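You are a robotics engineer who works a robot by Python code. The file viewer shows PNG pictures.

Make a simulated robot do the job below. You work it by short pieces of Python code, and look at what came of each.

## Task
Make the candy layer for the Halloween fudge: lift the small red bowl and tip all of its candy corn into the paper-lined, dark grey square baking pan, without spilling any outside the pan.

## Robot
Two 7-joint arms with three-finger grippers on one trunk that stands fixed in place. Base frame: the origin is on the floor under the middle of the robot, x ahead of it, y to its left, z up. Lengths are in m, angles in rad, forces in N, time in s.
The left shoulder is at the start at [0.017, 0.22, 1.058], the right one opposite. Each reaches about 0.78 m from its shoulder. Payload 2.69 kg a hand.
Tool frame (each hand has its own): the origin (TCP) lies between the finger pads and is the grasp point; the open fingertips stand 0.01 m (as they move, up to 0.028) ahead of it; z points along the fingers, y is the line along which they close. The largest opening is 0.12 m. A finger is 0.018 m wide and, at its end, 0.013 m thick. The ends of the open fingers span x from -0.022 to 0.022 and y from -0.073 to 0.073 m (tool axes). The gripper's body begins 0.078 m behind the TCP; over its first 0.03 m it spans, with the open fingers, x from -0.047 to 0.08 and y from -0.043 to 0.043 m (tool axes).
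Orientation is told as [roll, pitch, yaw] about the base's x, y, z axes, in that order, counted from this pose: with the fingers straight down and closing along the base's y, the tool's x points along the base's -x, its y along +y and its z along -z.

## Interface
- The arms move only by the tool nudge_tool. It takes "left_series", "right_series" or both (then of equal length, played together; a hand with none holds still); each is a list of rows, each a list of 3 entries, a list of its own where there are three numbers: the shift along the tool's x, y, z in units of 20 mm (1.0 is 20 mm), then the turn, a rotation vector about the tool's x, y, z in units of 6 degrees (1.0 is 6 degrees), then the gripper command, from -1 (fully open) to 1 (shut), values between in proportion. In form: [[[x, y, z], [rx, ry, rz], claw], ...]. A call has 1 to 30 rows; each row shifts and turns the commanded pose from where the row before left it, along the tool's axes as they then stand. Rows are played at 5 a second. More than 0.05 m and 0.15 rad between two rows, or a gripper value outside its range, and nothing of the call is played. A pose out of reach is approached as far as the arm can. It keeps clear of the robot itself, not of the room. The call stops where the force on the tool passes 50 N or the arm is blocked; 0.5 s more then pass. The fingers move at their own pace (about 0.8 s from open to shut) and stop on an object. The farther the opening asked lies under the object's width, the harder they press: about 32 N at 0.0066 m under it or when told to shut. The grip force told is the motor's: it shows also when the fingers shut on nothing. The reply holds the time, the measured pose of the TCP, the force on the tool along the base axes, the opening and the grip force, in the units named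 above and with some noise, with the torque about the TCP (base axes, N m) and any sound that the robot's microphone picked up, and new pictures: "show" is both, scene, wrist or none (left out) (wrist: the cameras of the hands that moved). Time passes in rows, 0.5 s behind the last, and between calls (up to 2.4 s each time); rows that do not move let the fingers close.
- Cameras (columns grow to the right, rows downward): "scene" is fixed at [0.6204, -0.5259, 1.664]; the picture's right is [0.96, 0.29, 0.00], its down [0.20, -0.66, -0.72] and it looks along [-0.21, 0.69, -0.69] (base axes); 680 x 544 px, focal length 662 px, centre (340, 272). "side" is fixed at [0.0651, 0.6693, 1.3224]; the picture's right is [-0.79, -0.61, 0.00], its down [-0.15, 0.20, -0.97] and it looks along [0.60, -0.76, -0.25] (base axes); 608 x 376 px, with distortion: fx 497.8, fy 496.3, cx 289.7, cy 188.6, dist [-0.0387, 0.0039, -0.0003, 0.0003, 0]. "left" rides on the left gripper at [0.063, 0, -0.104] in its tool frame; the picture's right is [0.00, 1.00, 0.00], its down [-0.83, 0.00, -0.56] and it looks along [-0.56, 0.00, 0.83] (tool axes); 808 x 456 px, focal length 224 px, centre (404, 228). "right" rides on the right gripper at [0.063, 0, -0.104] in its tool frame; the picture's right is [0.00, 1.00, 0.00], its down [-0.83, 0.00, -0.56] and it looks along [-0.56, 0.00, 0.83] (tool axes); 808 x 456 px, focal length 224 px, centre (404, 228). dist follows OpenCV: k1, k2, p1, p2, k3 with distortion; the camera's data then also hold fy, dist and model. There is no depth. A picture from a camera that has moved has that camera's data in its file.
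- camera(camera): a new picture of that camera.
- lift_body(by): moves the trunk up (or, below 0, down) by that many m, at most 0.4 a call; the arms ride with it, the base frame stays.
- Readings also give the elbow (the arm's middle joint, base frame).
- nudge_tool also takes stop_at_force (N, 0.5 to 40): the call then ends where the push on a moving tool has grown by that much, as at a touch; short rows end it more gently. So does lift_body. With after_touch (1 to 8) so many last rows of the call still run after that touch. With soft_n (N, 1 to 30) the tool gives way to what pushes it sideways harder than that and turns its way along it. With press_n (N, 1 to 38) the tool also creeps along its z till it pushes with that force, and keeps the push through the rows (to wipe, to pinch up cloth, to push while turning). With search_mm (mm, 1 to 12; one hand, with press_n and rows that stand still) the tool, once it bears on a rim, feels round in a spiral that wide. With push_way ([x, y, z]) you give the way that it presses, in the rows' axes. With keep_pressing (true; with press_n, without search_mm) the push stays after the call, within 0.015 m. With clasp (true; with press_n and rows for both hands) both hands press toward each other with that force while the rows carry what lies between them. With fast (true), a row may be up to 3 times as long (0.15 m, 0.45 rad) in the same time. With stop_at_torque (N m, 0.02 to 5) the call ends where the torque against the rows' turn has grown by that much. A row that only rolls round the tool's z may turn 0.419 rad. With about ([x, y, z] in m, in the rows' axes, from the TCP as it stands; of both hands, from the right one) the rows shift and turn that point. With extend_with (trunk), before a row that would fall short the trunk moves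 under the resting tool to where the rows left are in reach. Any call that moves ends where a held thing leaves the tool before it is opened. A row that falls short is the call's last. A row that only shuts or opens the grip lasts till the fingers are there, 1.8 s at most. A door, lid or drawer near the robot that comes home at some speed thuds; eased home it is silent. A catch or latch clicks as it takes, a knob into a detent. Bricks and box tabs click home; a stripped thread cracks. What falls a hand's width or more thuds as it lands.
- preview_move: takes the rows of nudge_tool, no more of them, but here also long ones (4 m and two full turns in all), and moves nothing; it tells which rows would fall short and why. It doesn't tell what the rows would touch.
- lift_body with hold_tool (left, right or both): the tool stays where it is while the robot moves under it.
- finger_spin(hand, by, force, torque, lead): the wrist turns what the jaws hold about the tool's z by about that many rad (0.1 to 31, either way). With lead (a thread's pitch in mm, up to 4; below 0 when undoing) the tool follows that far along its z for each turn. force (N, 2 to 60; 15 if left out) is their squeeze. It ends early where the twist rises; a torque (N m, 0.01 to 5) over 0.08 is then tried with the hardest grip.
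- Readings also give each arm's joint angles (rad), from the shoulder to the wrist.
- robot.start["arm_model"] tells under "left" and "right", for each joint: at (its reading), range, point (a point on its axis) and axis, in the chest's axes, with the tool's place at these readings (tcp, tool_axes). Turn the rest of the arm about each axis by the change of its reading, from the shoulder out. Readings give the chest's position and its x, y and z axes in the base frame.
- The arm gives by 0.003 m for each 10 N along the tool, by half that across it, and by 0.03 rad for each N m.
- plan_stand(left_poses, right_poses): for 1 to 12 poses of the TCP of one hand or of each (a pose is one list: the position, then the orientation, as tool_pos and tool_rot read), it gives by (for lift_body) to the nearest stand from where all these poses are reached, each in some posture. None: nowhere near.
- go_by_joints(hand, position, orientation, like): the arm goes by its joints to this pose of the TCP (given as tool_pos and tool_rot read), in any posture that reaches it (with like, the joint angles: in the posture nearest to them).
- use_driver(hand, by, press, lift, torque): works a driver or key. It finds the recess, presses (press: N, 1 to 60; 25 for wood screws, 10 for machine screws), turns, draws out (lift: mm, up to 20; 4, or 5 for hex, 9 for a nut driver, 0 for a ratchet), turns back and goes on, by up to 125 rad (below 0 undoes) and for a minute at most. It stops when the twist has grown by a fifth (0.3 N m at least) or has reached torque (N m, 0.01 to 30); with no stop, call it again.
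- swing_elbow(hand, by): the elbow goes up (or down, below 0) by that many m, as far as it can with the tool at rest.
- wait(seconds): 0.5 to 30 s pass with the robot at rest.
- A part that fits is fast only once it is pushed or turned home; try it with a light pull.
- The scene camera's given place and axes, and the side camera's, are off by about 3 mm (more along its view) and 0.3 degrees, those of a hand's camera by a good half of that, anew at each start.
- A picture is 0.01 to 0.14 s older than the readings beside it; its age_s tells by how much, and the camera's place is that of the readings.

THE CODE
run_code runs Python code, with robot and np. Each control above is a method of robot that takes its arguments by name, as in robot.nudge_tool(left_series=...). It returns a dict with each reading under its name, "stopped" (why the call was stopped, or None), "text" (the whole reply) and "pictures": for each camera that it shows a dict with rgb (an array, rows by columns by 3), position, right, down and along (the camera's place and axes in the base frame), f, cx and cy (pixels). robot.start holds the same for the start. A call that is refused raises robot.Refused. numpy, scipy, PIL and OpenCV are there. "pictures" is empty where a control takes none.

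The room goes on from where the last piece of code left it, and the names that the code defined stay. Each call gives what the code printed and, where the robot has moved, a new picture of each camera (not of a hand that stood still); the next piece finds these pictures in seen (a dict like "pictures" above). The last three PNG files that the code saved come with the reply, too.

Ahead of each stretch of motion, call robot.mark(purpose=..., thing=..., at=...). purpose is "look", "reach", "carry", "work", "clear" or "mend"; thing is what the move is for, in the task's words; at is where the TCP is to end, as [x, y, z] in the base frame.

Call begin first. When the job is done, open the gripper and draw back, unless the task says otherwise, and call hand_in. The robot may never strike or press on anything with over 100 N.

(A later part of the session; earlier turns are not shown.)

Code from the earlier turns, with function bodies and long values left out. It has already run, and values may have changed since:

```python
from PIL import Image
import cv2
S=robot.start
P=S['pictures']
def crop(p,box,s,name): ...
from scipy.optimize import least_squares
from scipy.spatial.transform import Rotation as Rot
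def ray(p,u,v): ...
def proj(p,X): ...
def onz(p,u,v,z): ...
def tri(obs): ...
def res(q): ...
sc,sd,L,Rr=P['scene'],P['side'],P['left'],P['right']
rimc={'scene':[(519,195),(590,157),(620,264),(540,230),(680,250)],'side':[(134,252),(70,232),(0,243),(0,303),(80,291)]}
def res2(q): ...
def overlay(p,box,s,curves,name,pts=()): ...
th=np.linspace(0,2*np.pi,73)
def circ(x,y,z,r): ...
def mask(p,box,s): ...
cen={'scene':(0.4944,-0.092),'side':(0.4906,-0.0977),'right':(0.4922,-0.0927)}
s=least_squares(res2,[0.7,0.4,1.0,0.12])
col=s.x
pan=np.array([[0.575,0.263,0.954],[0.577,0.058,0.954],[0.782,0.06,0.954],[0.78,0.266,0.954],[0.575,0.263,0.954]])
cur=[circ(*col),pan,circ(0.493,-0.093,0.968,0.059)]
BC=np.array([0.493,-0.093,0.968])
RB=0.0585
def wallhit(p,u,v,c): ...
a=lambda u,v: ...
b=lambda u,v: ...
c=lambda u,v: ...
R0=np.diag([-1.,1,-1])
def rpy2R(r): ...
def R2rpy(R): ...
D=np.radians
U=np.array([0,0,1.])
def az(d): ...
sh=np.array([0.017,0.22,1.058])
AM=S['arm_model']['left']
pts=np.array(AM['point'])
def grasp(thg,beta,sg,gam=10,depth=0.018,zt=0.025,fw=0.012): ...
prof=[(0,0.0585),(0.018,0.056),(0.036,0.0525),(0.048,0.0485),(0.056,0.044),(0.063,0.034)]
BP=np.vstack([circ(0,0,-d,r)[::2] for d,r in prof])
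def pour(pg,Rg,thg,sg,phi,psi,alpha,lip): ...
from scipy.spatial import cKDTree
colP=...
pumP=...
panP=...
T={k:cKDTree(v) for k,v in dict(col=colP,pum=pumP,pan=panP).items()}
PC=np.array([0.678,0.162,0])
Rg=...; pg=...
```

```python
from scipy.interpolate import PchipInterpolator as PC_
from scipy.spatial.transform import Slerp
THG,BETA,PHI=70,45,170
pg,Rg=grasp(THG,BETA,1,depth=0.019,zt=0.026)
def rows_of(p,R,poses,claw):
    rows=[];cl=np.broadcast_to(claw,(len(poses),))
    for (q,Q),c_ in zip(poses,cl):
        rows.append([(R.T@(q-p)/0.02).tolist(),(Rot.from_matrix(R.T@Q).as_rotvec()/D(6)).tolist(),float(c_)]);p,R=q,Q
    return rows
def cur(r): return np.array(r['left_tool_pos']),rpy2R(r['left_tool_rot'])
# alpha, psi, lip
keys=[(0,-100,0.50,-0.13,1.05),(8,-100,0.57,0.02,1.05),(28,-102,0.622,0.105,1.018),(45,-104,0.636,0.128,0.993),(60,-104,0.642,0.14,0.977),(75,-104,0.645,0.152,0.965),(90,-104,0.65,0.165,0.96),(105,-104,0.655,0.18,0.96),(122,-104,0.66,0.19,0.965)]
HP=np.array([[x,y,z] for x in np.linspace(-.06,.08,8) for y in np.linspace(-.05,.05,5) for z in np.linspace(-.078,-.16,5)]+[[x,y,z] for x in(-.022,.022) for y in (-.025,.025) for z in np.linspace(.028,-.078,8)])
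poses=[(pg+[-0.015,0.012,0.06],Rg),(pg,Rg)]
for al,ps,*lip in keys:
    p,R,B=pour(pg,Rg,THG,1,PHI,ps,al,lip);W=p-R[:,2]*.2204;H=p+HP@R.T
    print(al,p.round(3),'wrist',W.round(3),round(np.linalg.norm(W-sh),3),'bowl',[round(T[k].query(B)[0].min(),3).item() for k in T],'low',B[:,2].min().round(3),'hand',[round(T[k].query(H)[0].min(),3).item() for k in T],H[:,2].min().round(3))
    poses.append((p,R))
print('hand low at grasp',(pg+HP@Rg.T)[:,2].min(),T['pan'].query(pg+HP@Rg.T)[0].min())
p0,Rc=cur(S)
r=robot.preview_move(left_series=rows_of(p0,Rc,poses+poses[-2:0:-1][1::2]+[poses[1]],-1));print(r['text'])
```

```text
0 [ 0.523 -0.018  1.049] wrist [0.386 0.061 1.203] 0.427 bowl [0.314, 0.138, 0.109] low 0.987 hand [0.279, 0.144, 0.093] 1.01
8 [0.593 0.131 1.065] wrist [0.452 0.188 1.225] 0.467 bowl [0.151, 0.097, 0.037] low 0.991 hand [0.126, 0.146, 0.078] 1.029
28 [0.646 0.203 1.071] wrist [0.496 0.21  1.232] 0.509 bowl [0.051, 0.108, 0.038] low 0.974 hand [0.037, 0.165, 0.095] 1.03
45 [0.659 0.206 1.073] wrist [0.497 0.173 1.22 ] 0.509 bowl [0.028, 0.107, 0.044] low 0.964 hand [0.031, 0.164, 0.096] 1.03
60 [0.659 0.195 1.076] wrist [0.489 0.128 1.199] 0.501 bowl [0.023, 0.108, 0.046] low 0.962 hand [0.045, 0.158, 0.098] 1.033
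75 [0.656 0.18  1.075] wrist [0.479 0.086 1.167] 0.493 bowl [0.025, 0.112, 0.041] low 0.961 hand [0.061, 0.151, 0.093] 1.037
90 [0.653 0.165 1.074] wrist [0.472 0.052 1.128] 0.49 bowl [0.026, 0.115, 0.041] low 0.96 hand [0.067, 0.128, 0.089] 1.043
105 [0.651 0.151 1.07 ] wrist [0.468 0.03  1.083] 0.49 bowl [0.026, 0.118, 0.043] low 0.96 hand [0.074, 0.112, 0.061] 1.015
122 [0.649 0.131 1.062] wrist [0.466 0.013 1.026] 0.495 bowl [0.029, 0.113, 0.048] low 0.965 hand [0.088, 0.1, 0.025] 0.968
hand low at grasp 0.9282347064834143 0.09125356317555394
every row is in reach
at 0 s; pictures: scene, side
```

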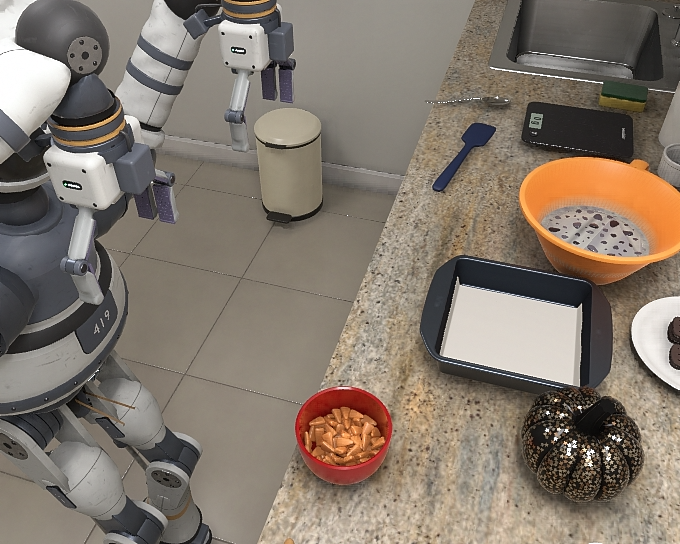

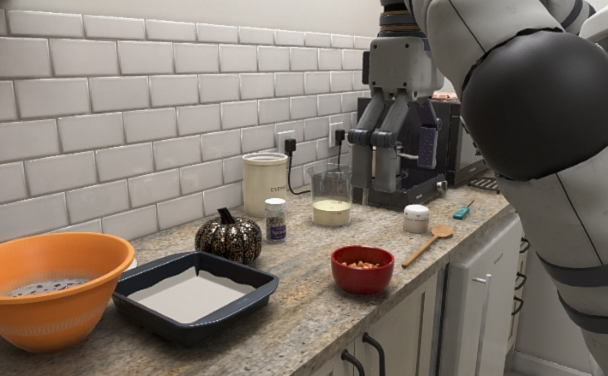

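```python
THG,BETA=73,43
pg,Rg=grasp(THG,BETA,1,depth=0.019,zt=0.026)
wup=U*np.cos(D(10))+az(THG)*np.sin(D(10))
pre=pg+0.03*wup-0.02*Rg[:,2]
def ease(n): 
    s=np.arange(1,n+1)/n; return 0.5-0.5*np.cos(np.pi*s)
def bez(cp,s):
    cp=[np.array(c_,float) for c_ in cp]
    while len(cp)>1: cp=[(1-s)*a_+s*b_ for a_,b_ in zip(cp[:-1],cp[1:])]
    return cp[0]
def slerp(A,B,s): return A@Rot.from_rotvec(Rot.from_matrix(A.T@B).as_rotvec()*s).as_matrix()
p0,Rc=cur(S)
poses=[(bez([p0,[0.44,0.08,1.16],pre],s),slerp(Rc,Rg,s)) for s in ease(16)]
rows=rows_of(p0,Rc,poses,np.minimum(0.5,np.linspace(-0.9,1.0,16)))
print(robot.preview_move(left_series=rows)['text'])
robot.mark(purpose="reach",thing="small red bowl",at=pg.tolist())
r=robot.nudge_tool(left_series=rows);print(r['text']);print(pre,R2rpy(Rg))
```

```text
every row is in reach
t: 3.8
left_tool_pos: [0.494, -0.0274, 1.0149]
left_tool_rot: [-0.239, -0.739, -0.132]
left_wrist_force: [0.1, 0.1, -0.3]
left_wrist_torque: [0.0, 0.01, 0.01]
left_grip_width: 0.03
left_finger_force: 0.0
left_joint angles: [2.548, 0.265, 1.044, 1.763, -1.595, -0.733, 1.377]
left_elbow: [0.2363, 0.2733, 1.2434]
right_tool_pos: [0.2619, -0.1063, 1.2121]
right_tool_rot: [0.001, 0.001, 0.0]
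right_wrist_force: [0.2, 0.3, -0.6]
right_wrist_torque: [0.01, 0.01, 0.03]
right_grip_width: 0.1202
right_finger_force: 0.1
right_joint angles: [2.929, 0.417, 1.354, 1.429, -0.56, -1.963, 1.108]
right_elbow: [0.1415, -0.314, 1.3061]
left joints allow a turn about the tool's z of: [4.363, -1.571]
trunk travel left (down, up): [-0.42, 0.018]
chest position: [-0.0023, -0.0004, 1.0615]
chest axes: [[0.9756, 0.0, -0.2197], [0.0, 1.0, 0.0], [0.2197, 0.0, 0.9756]]
[ 0.49296765 -0.02684796  1.01196405] [-0.23658171 -0.73641648 -0.1361699 ]
at 4 s; pictures: scene, left, side
```

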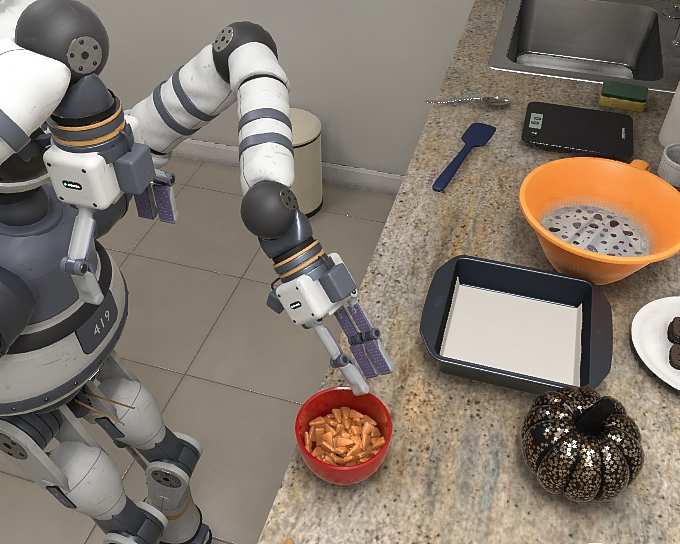

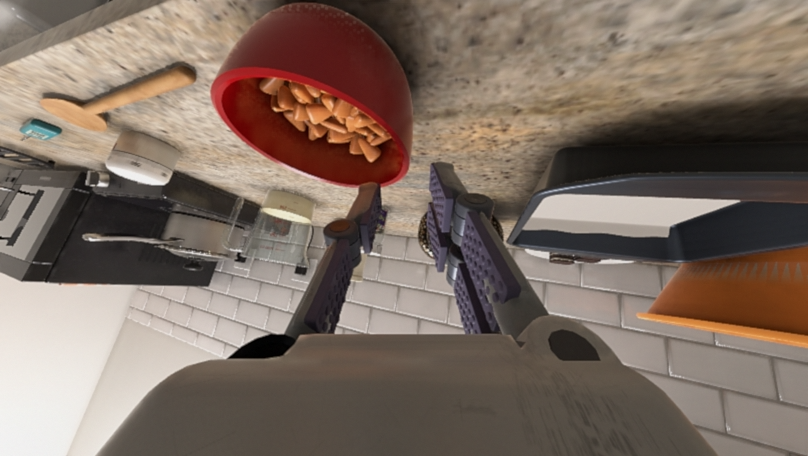

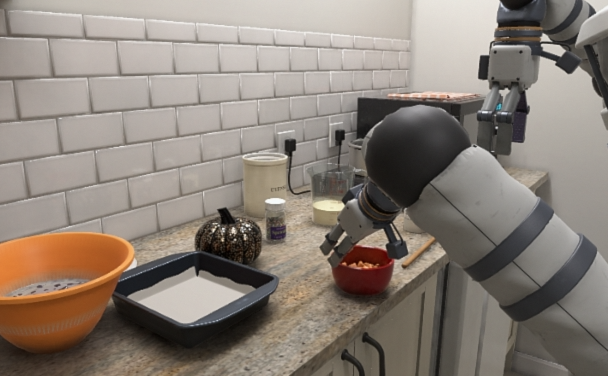

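```python
p1,R1=cur(r);l1=seen['left'];s1=seen['scene'];d1=seen['side']
def pads(p,R,w,zt=0.028):
    o=[]
    for x0,x1,y in [(-.009,.009,-w/2),(.004,.022,w/2),(-.022,-.004,w/2)]:
        o.append(p+np.array([[x0,y,zt-.04],[x0,y,zt],[x1,y,zt],[x1,y,zt-.04]])@R.T)
    return o
cv_=pads(p1,R1,0.03)+[circ(*BC,RB)]
overlay(l1,(195,0,495,270),4,cv_,'a.png');overlay(s1,(285,310,415,490),6,cv_,'b.png');overlay(d1,(305,180,425,305),8,cv_,'c.png')
```

```text
at 4 s; pictures: a.png, b.png, c.png
```

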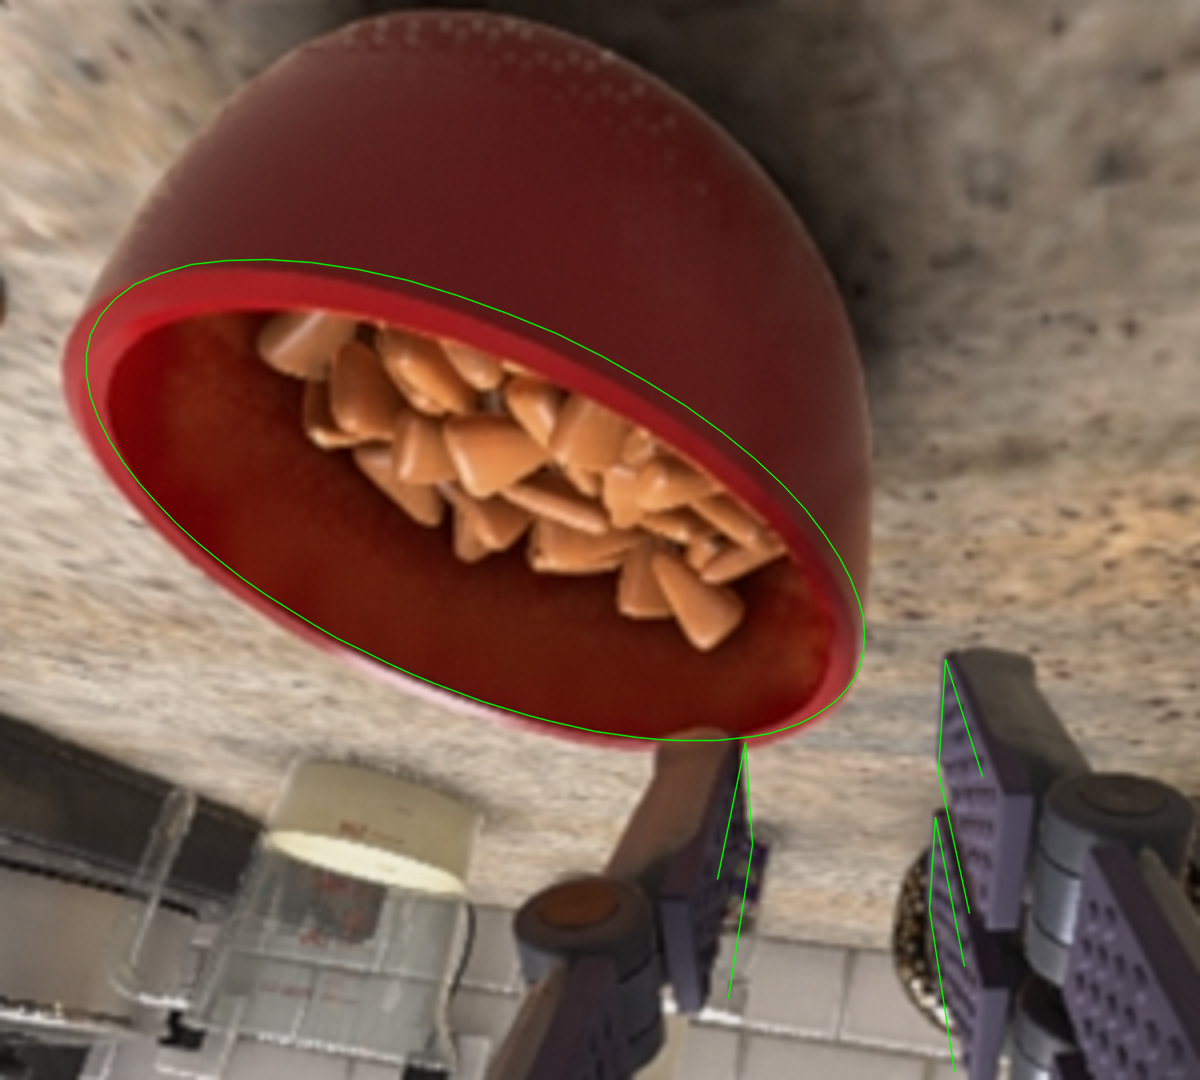

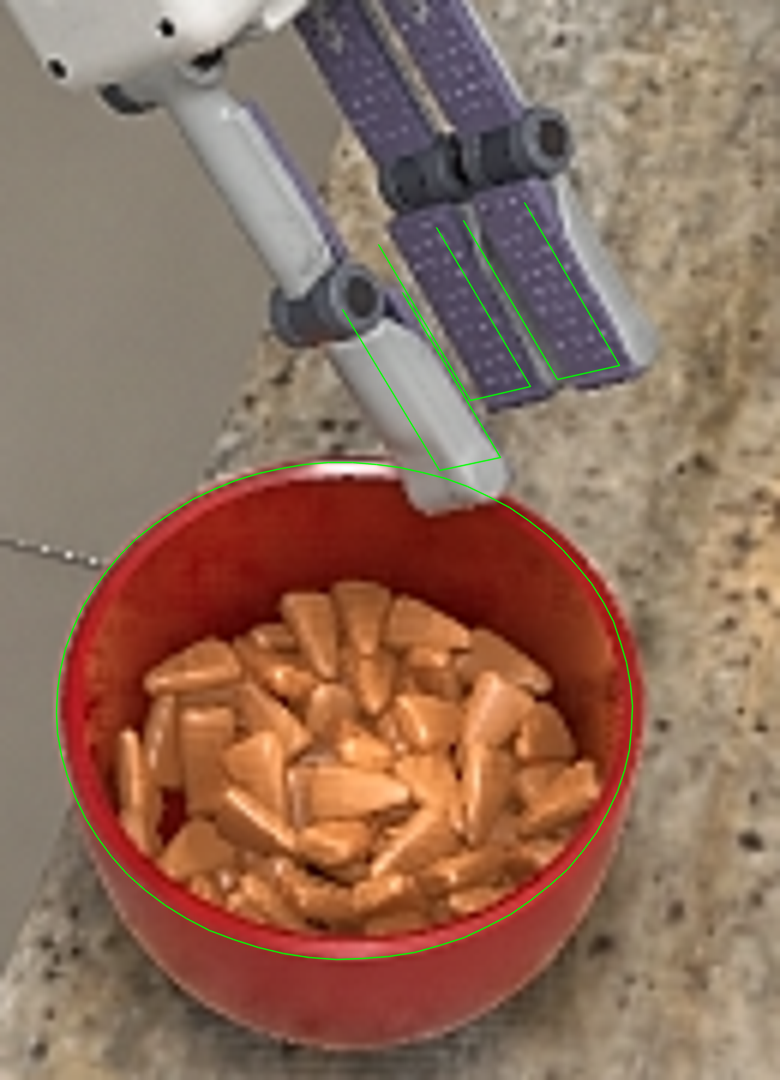

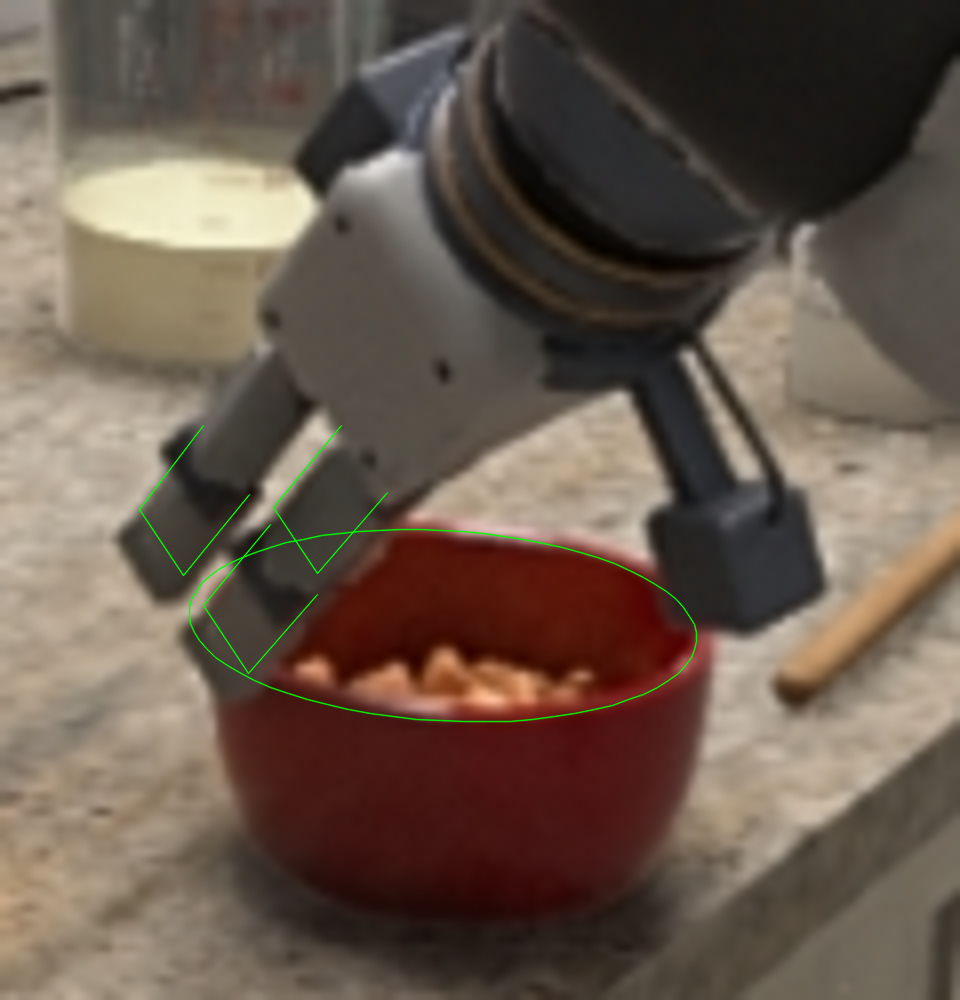

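```python
rl=[(195+u/4,v/4) for u,v in [(63,370),(90,315),(160,277),(260,266),(400,285),(550,340),(700,428),(800,520),(850,595),(865,655),(835,712),(770,745),(600,745),(450,712),(300,640),(180,550),(100,460)]]
s=least_squares(lambda q:[np.hypot(*(onz(l1,u,v,q[2])[:2]-q[:2]))-0.0587 for u,v in rl],BC);print(s.x.round(4),s.fun.round(4))
a=lambda u,v:(s1,285+u/6,310+v/6); c=lambda u,v:(l1,195+u/4,v/4)
print(tri([a(548,688),c(703,578)]),tri([a(590,763),c(705,648)]),tri([a(487,675),c(535,560)]),sep='\n')
```

```text
[ 0.4904 -0.0913  0.9728] [-0.0006 -0.0007 -0.0003  0.0004  0.0011  0.0012  0.0008  0.     -0.0003
 -0.0003 -0.0011 -0.0011 -0.0011  0.0036  0.0011 -0.0016 -0.0017]
(array([ 0.52567787, -0.07268652,  0.94941315]), [array([-4.4,  3. ]), array([6.6, 5.7])])
(array([ 0.54193951, -0.0841906 ,  0.95124581]), [array([-0.9,  0.7]), array([1.2, 1. ])])
(array([ 0.50838935, -0.08746231,  0.96334958]), [array([-10.5,   5.3]), array([17.3, 13.6])])
at 4 s; pictures: none, as the robot has not moved
```

```python
BC=np.array([0.4925,-0.0935,0.970]);RB=0.059
pg,Rg=grasp(THG,BETA,1,depth=0.021,zt=0.027)
pg=pg-az(THG)*0.001
poses=[(p1+(pg-p1)*s,slerp(R1,Rg,s)) for s in ease(7)]
r=robot.nudge_tool(left_series=rows_of(p1,R1,poses,0.62),stop_at_force=6)
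def show(r):
    for k in ['stopped','t','left_tool_pos','left_tool_rot','left_wrist_force','left_wrist_torque','left_grip_width','left_finger_force','left_joint angles','left_elbow']: print(k,r.get(k))
    for ln in r['text'].split('\n'):
        if not ln.startswith(('left_','right_','t:','trunk','chest')): print(ln)
show(r);print(pg)
```

```text
stopped None
t 6.2
left_tool_pos [0.5008, -0.0392, 0.9662]
left_tool_rot [-0.237, -0.739, -0.133]
left_wrist_force [-0.3, -0.2, 0.0]
left_wrist_torque [0.02, 0.0, 0.03]
left_grip_width 0.0231
left_finger_force 0.0
left_joint angles [2.473, 0.199, 0.976, 1.758, -1.751, -0.663, 1.527]
left_elbow [0.2534, 0.2563, 1.2286]
left joints allow a turn about the tool's z of: [4.538, -1.571]
[ 0.50238311 -0.03923613  0.96876559]
at 6 s; pictures: scene, left, side
```

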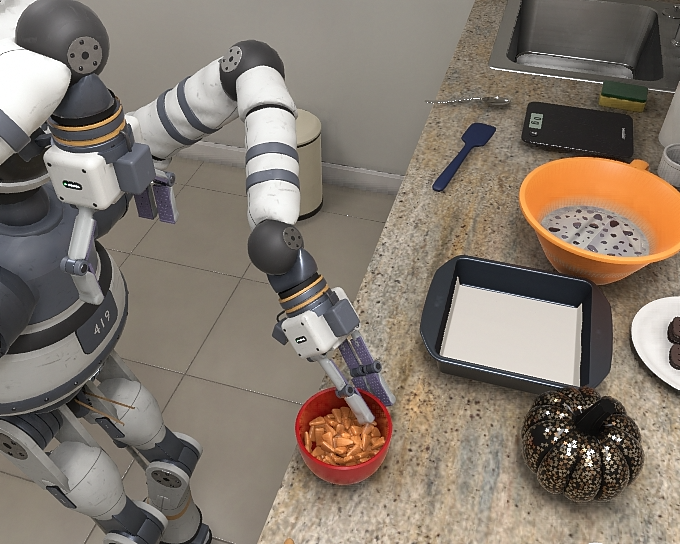

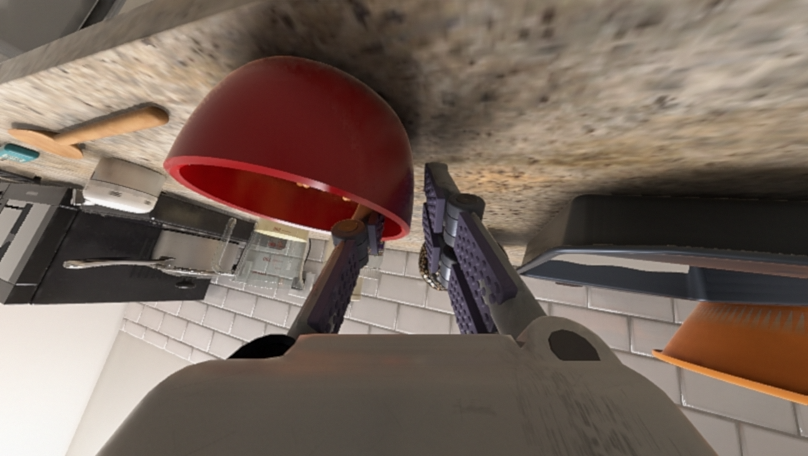

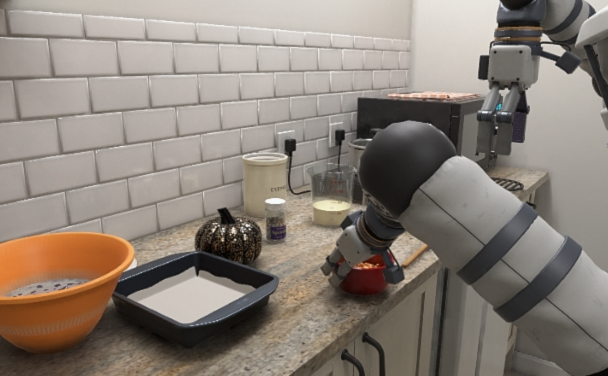

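```python
l2,s2=seen['left'],seen['scene'];p2,R2=cur(r)
crop(s2,(290,375,405,490),9,'a.png');overlay(l2,(150,40,490,280),3,[circ(*BC,RB)]+pads(p2,R2,0.023),'b.png')
for x in (-.009,.009):
    X=p2+R2@[x,-0.0115,0.028];print(X,np.hypot(*(X-BC)[:2]))
```

```text
[ 0.52140713 -0.05986779  0.9541402 ] 0.044348027110296374
[ 0.50822006 -0.0581035   0.94201632] 0.038730257656237936
at 6 s; pictures: a.png, b.png
```

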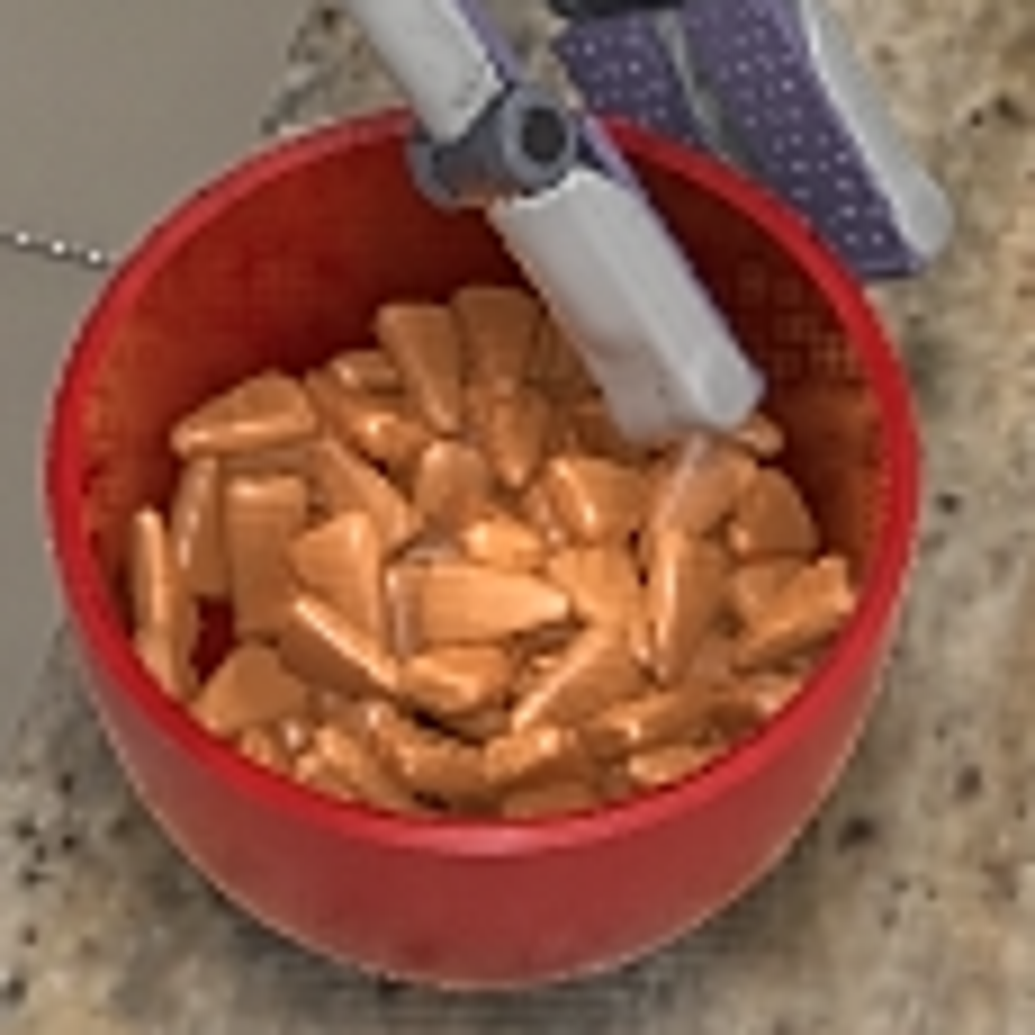

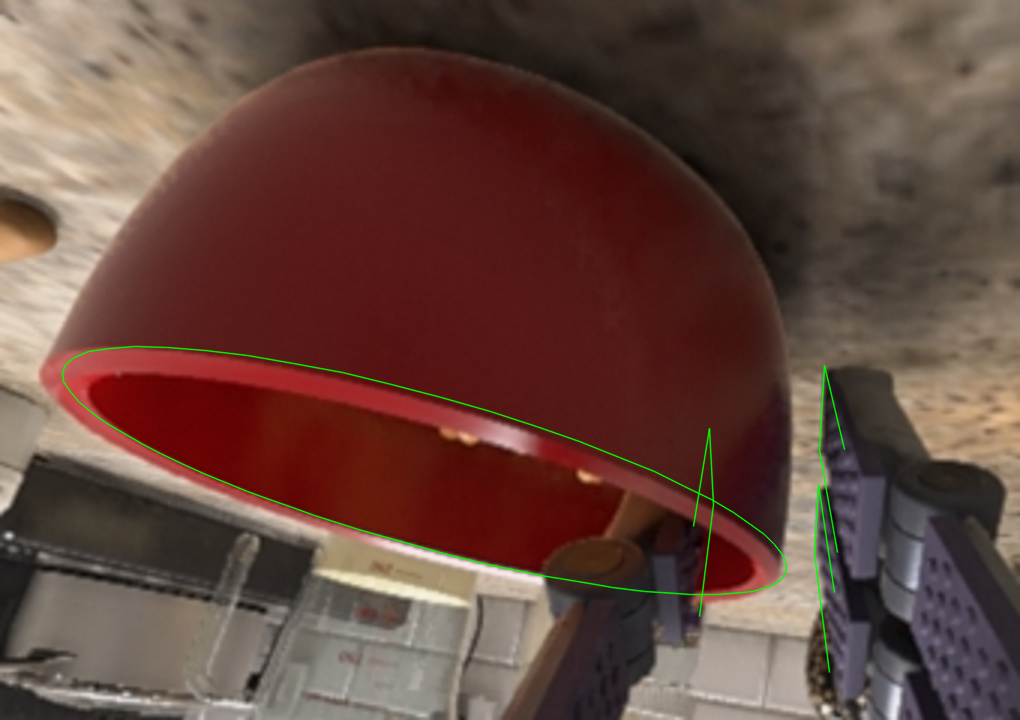

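```python
rows=rows_of(p2,R2,[(p2+[0,0,0.0015],R2)],0.75)+[[[0,0,0],[0,0,0],1.0]]
r=robot.nudge_tool(left_series=rows,show='both');show(r)
l3,s3=r['pictures']['left'],r['pictures']['scene'];p3,R3=cur(r)
crop(s3,(290,375,405,490),8,'a.png');overlay(l3,(150,40,490,280),3,[circ(*BC,RB)],'b.png')
```

```text
stopped None
t 8.0
left_tool_pos [0.5015, -0.0383, 0.9669]
left_tool_rot [-0.231, -0.739, -0.136]
left_wrist_force [-1.0, 0.1, 0.1]
left_wrist_torque [0.2, -0.04, 0.01]
left_grip_width 0.0086
left_finger_force 31.3
left_joint angles [2.48, 0.194, 0.977, 1.754, -1.74, -0.668, 1.518]
left_elbow [0.2532, 0.2516, 1.2287]
left joints allow a turn about the tool's z of: [4.538, -1.571]
at 8 s; pictures: scene, left, side, a.png, b.png
```

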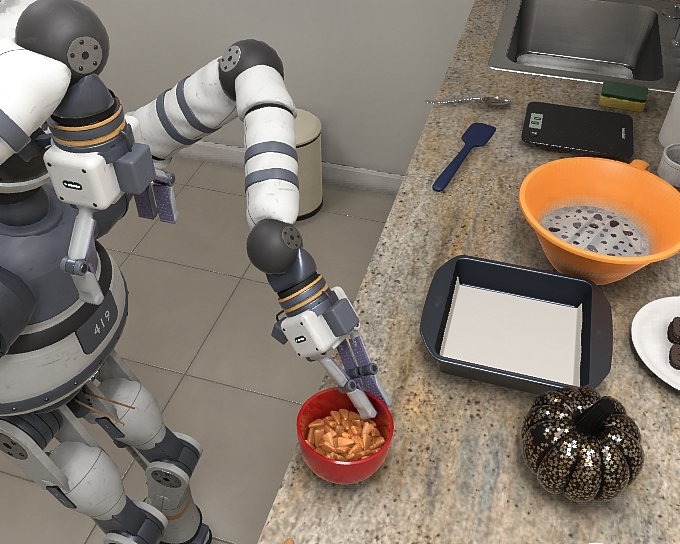

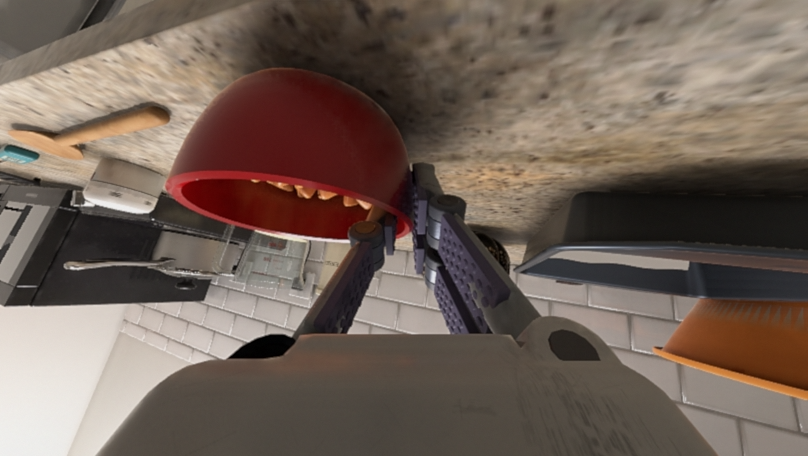

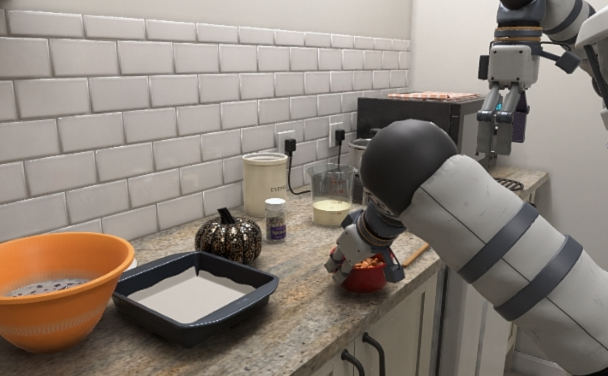

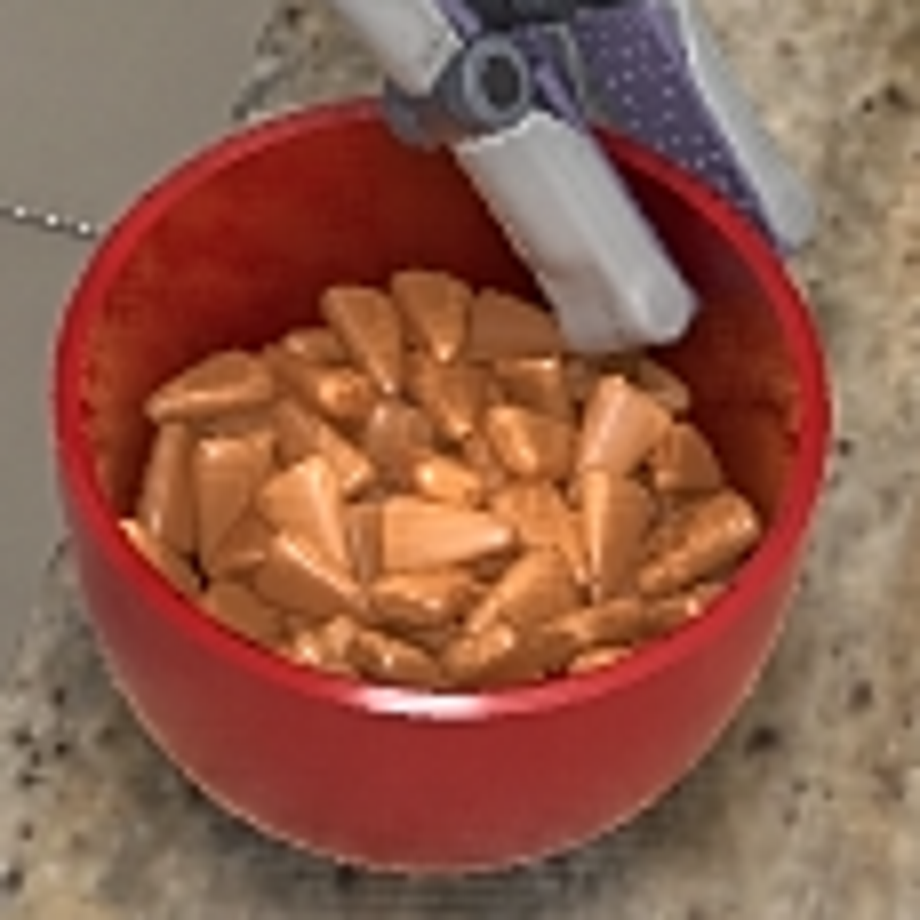

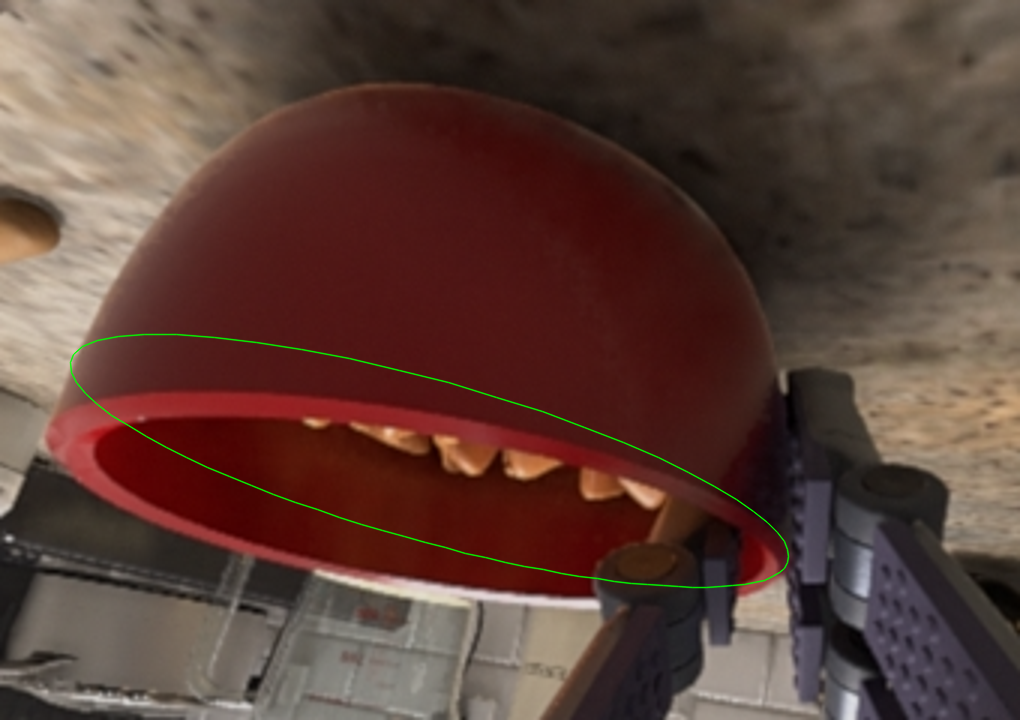

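```python
def fitrim(obs,c0,n0,R_=0.0597):
    n0=np.array(n0,float);e1=np.cross(n0,[1,0,0]);e1/=np.linalg.norm(e1);e2=np.cross(n0,e1)
    tt=np.linspace(0,2*np.pi,2000)
    def mk(q):
        Q=Rot.from_rotvec(q[3]*e1+q[4]*e2).as_matrix()
        return q[:3]+R_*(np.outer(np.cos(tt),Q@e1)+np.outer(np.sin(tt),Q@e2)),Q@n0
    def f(q):
        C,_=mk(q);o=[]
        for p,uv in obs:
            poly=proj(p,C).astype(np.float32)
            o+=[cv2.pointPolygonTest(poly,(float(u),float(v)),True) for u,v in uv]
        return o
    s=least_squares(lambda d:f(d-1+np.r_[c0,0,0]),np.ones(5),diff_step=2e-4);q=s.x-1+np.r_[c0,0,0]
    return q[:3],mk(q)[1],np.abs(s.fun).max()
ol=[(150+u/3,40+v/3) for u,v in [(46,440),(75,410),(150,396),(270,392),(400,405),(530,430),(650,470),(740,518),(787,567),(750,595),(550,602),(400,592),(250,562),(130,515),(70,475)]]
os_=[(290+u/8-1.5,375+v/8) for u,v in [(54,410),(100,245),(200,145),(330,100),(700,180),(790,285),(832,420),(790,560),(670,675),(450,722),(250,675),(110,555)]]
c3,n3,e=fitrim([(l3,ol),(s3,os_)],BC,U);print(c3,n3,np.degrees(np.arccos(n3[2])),e)
cT=R3.T@(c3-p3);nT=R3.T@n3
def level(cT,nT):
    n=R3@nT;ax=np.cross(n,U);Q=Rot.from_rotvec(ax/np.linalg.norm(ax)*np.arccos(n[2])).as_matrix()
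    Rl=Q@R3;return BC-Rl@cT,Rl
pl,Rl=level(cT,nT);print(pl,R2rpy(Rl))
HP=np.array([[x,y,z] for x in np.linspace(-.06,.045,7) for y in np.linspace(-.047,.047,5) for z in np.linspace(-.078,-.16,5)]+[[x,y,z] for x in(-.022,.022) for y in (-.025,.025) for z in np.linspace(.028,-.078,8)]+[[x,y,z] for x in (.06,.095) for y in(-.018,.018) for z in(-.095,-.14)])
keys=[(8,170,-100,0.575,0.04,1.05),(28,170,-101,0.622,0.105,1.018),(45,170,-102,0.636,0.128,0.993),(60,170,-102,0.642,0.14,0.977),(75,170,-102,0.645,0.152,0.965),(90,168,-102,0.65,0.165,0.96),(105,164,-103,0.655,0.18,0.96),(122,160,-104,0.66,0.19,0.965)]
def report(al,ph,ps,*lip):
    p,R,B=pour(pl,Rl,THG,1,ph,ps,al,lip);W=p-R[:,2]*.2204;H=p+HP@R.T
    print(al,p.round(3),'wrist',W.round(3),round(np.linalg.norm(W-sh),3),'bowl',[round(T[k].query(B)[0].min(),3).item() for k in T],'low',B[:,2].min().round(3),'hand',[round(T[k].query(H)[0].min(),3).item() for k in T],H[:,2].min().round(3))
    return p,R
kp=[report(*k) for k in keys]
print(robot.preview_move(left_series=rows_of(p3,R3,[(p3+[0,0,.06],R3)]+kp,1))['text'])
overlay(l1,(490,100,808,360),3,[circ(*col),pan],'a.png')
```

```text
[ 0.49476817 -0.09497234  0.97738317] [-0.00441312  0.11999932  0.99276417] 6.89674512468069 2.3164575822354623
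[ 0.49920056 -0.03597742  0.96636362] [-0.07409093 -0.71209092 -0.24024509]
8 [0.595 0.155 1.063] wrist [0.458 0.189 1.232] 0.475 bowl [0.132, 0.103, 0.037] low 0.991 hand [0.105, 0.154, 0.072] 1.025
28 [0.642 0.208 1.07 ] wrist [0.494 0.187 1.232] 0.509 bowl [0.051, 0.109, 0.037] low 0.974 hand [0.037, 0.17, 0.096] 1.027
45 [0.653 0.211 1.073] wrist [0.496 0.149 1.214] 0.509 bowl [0.028, 0.109, 0.043] low 0.964 hand [0.035, 0.172, 0.089] 1.03
60 [0.654 0.2   1.076] wrist [0.49  0.105 1.188] 0.504 bowl [0.023, 0.11, 0.045] low 0.962 hand [0.051, 0.166, 0.095] 1.036
75 [0.652 0.185 1.077] wrist [0.482 0.066 1.152] 0.499 bowl [0.025, 0.114, 0.041] low 0.962 hand [0.057, 0.143, 0.1] 1.042
90 [0.652 0.168 1.077] wrist [0.481 0.034 1.115] 0.503 bowl [0.026, 0.116, 0.041] low 0.961 hand [0.065, 0.121, 0.085] 1.037
105 [0.655 0.153 1.074] wrist [0.483 0.015 1.077] 0.509 bowl [0.026, 0.119, 0.044] low 0.96 hand [0.073, 0.107, 0.057] 1.01
122 [0.655 0.131 1.065] wrist [ 0.485 -0.003  1.026] 0.519 bowl [0.03, 0.113, 0.048] low 0.965 hand [0.089, 0.091, 0.022] 0.966
every row is in reach
at 8 s; pictures: scene, side, a.png
```

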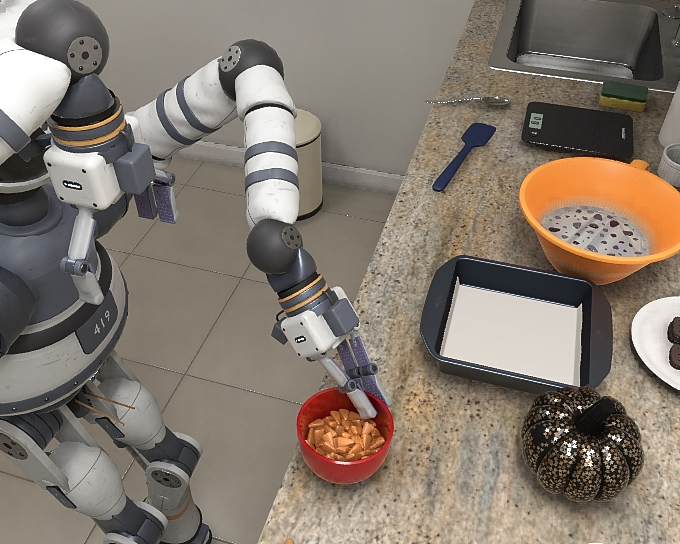

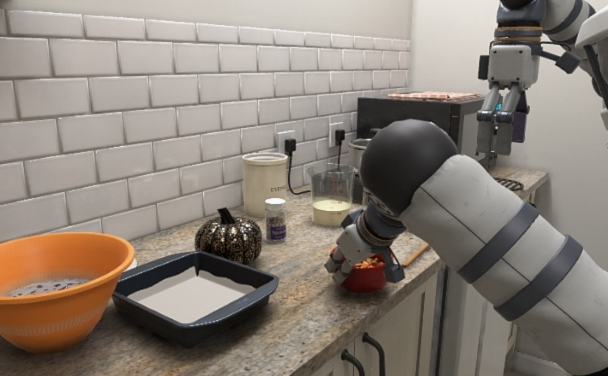

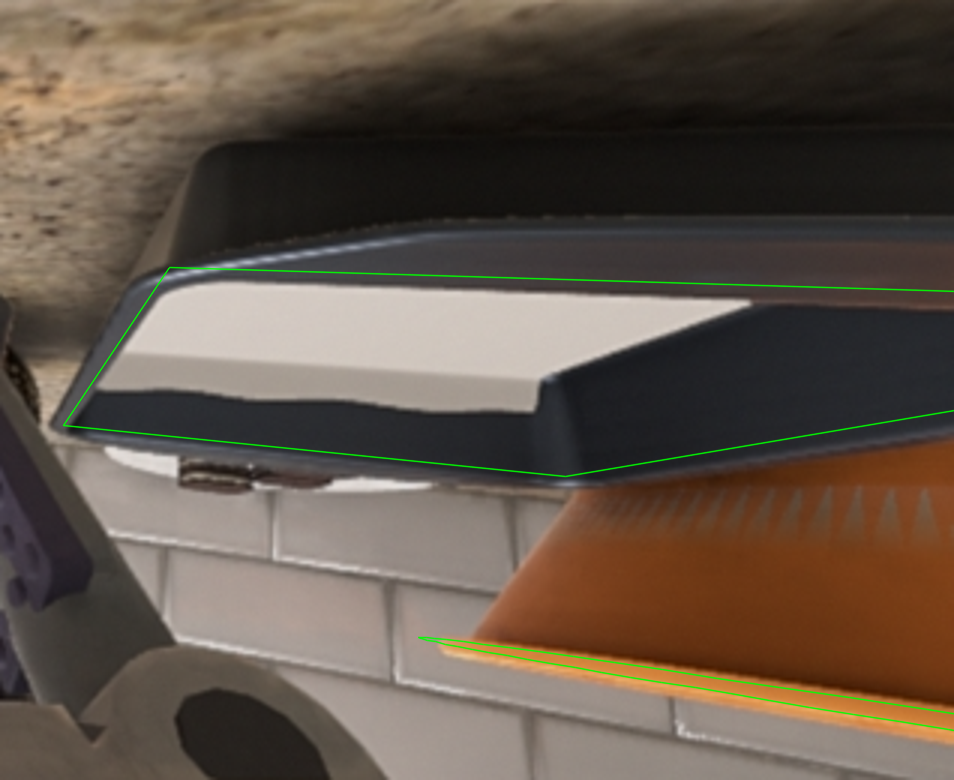

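```python
pA,RA,_=pour(pl,Rl,THG,1,170,-101,25,[0.628,0.105,1.024])
robot.mark(purpose="carry",thing="small red bowl",at=pA.tolist())
pL=p3+[0.005,0.02,0.075]
poses=[(bez([p3,p3+[0,0,0.05],pL],s),slerp(R3,Rl,s)) for s in ease(7)]
r=robot.nudge_tool(left_series=rows_of(p3,R3,poses,1),show='both');show(r);print(pL)
def rimcurve(p,R):
    c_=p+R@cT;n=R@nT;e1=np.cross(n,[1,0,0]);e1/=np.linalg.norm(e1);e2=np.cross(n,e1)
    return c_+0.0597*(np.outer(np.cos(th),e1)+np.outer(np.sin(th),e2))
overlay(r['pictures']['left'],(150,40,490,280),3,[rimcurve(*cur(r))],'b.png')
```

```text
stopped None
t 9.9
left_tool_pos [0.5067, -0.0197, 1.044]
left_tool_rot [-0.078, -0.708, -0.243]
left_wrist_force [0.3, 0.1, -3.4]
left_wrist_torque [0.18, -0.03, 0.0]
left_grip_width 0.008
left_finger_force 32.6
left_joint angles [2.562, 0.222, 1.08, 1.607, -1.414, -0.873, 1.114]
left_elbow [0.2321, 0.2595, 1.2525]
left joints allow a turn about the tool's z of: [4.014, -1.92]
[ 0.5065 -0.0183  1.0419]
at 10 s; pictures: scene, left, side, b.png
```

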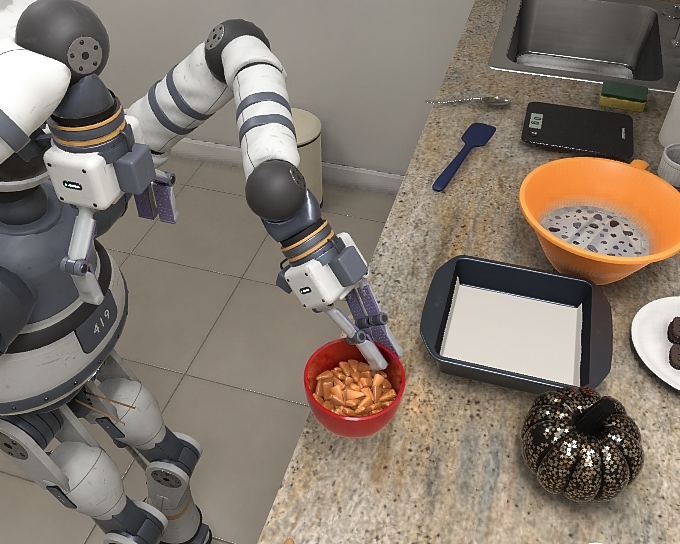

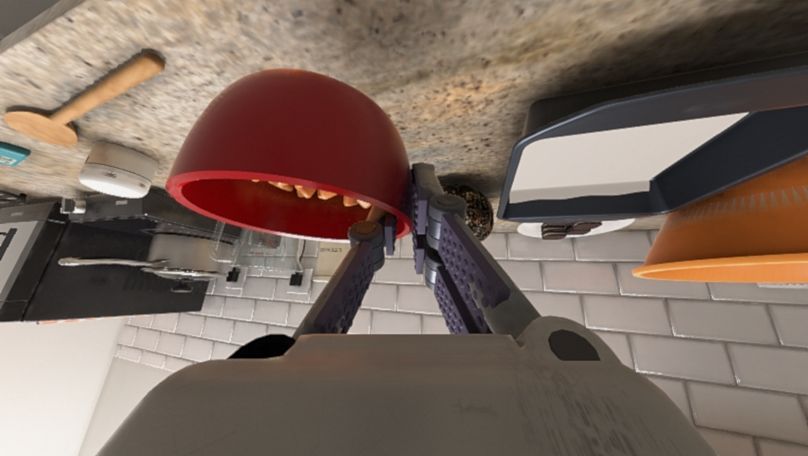

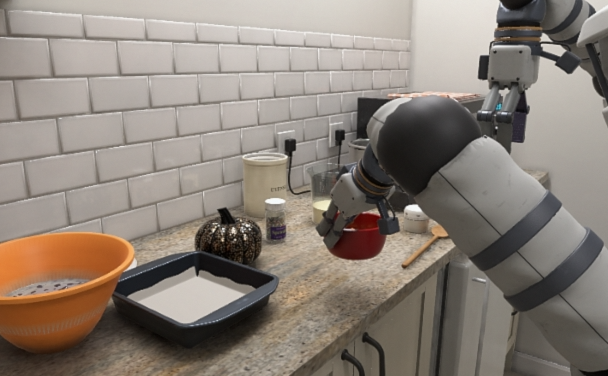

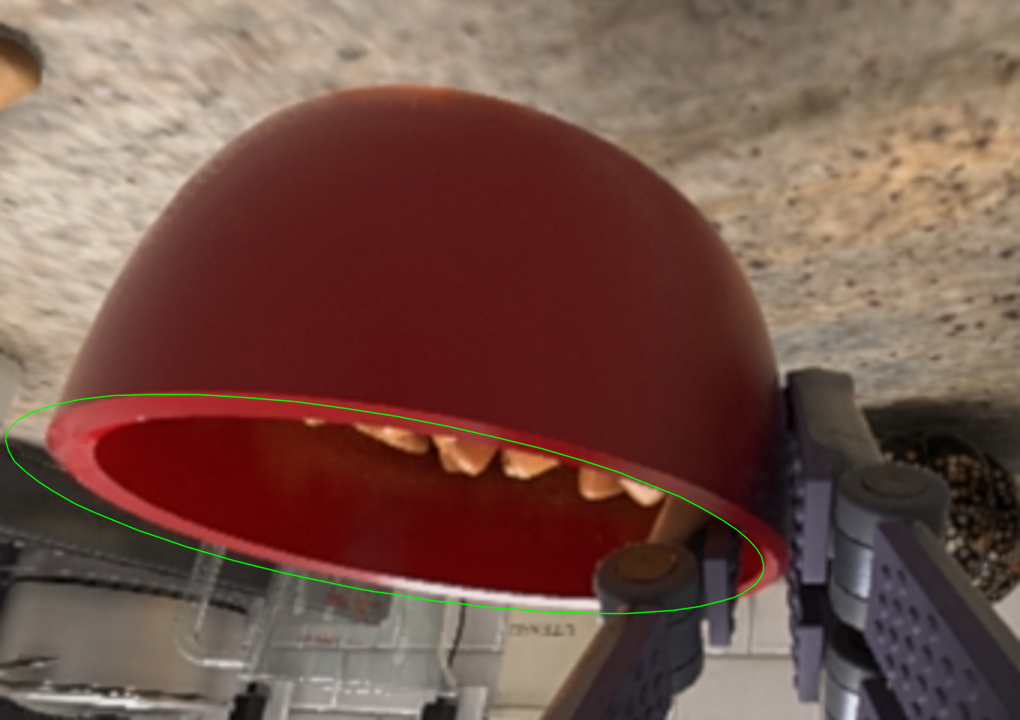

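```python
p4,R4=cur(r);l4,s4=r['pictures']['left'],r['pictures']['scene'];d4=seen['side']
for l_,p_,R_ in ((l1,p1,R1),(l2,p2,R2),(l3,p3,R3),(l4,p4,R4),(seen['left'],p4,R4)):
    print((R_.T@(l_['position']-p_)).round(4),(R_.T@l_['along']).round(4),(R_.T@l_['right']).round(4))
overlay(l3,(150,40,490,280),3,[rimcurve(p3,R3)],'a.png')
overlay(s4,(295,325,415,445),8,[rimcurve(p4,R4)],'b.png')
overlay(d4,(310,190,410,270),8,[rimcurve(p4,R4)],'c.png')
```

```text
[ 0.0644 -0.0008 -0.1017] [-0.5572 -0.0019  0.8304] [-4.e-03  1.e+00 -4.e-04]
[ 0.0628 -0.0005 -0.1035] [-0.5552 -0.0016  0.8317] [-2.6e-03  1.0e+00  2.0e-04]
[ 0.0624 -0.0017 -0.1049] [-0.5548 -0.0029  0.8319] [-5.3000e-03  1.0001e+00 -1.0000e-04]
[ 0.0625  0.0024 -0.1037] [-5.560e-01 -8.000e-04  8.311e-01] [-2.7e-03  1.0e+00 -8.0e-04]
[ 0.0626  0.0024 -0.104 ] [-0.5563 -0.001   0.8309] [-2.7000e-03  1.0001e+00 -7.0000e-04]
at 10 s; pictures: a.png, b.png, c.png
```

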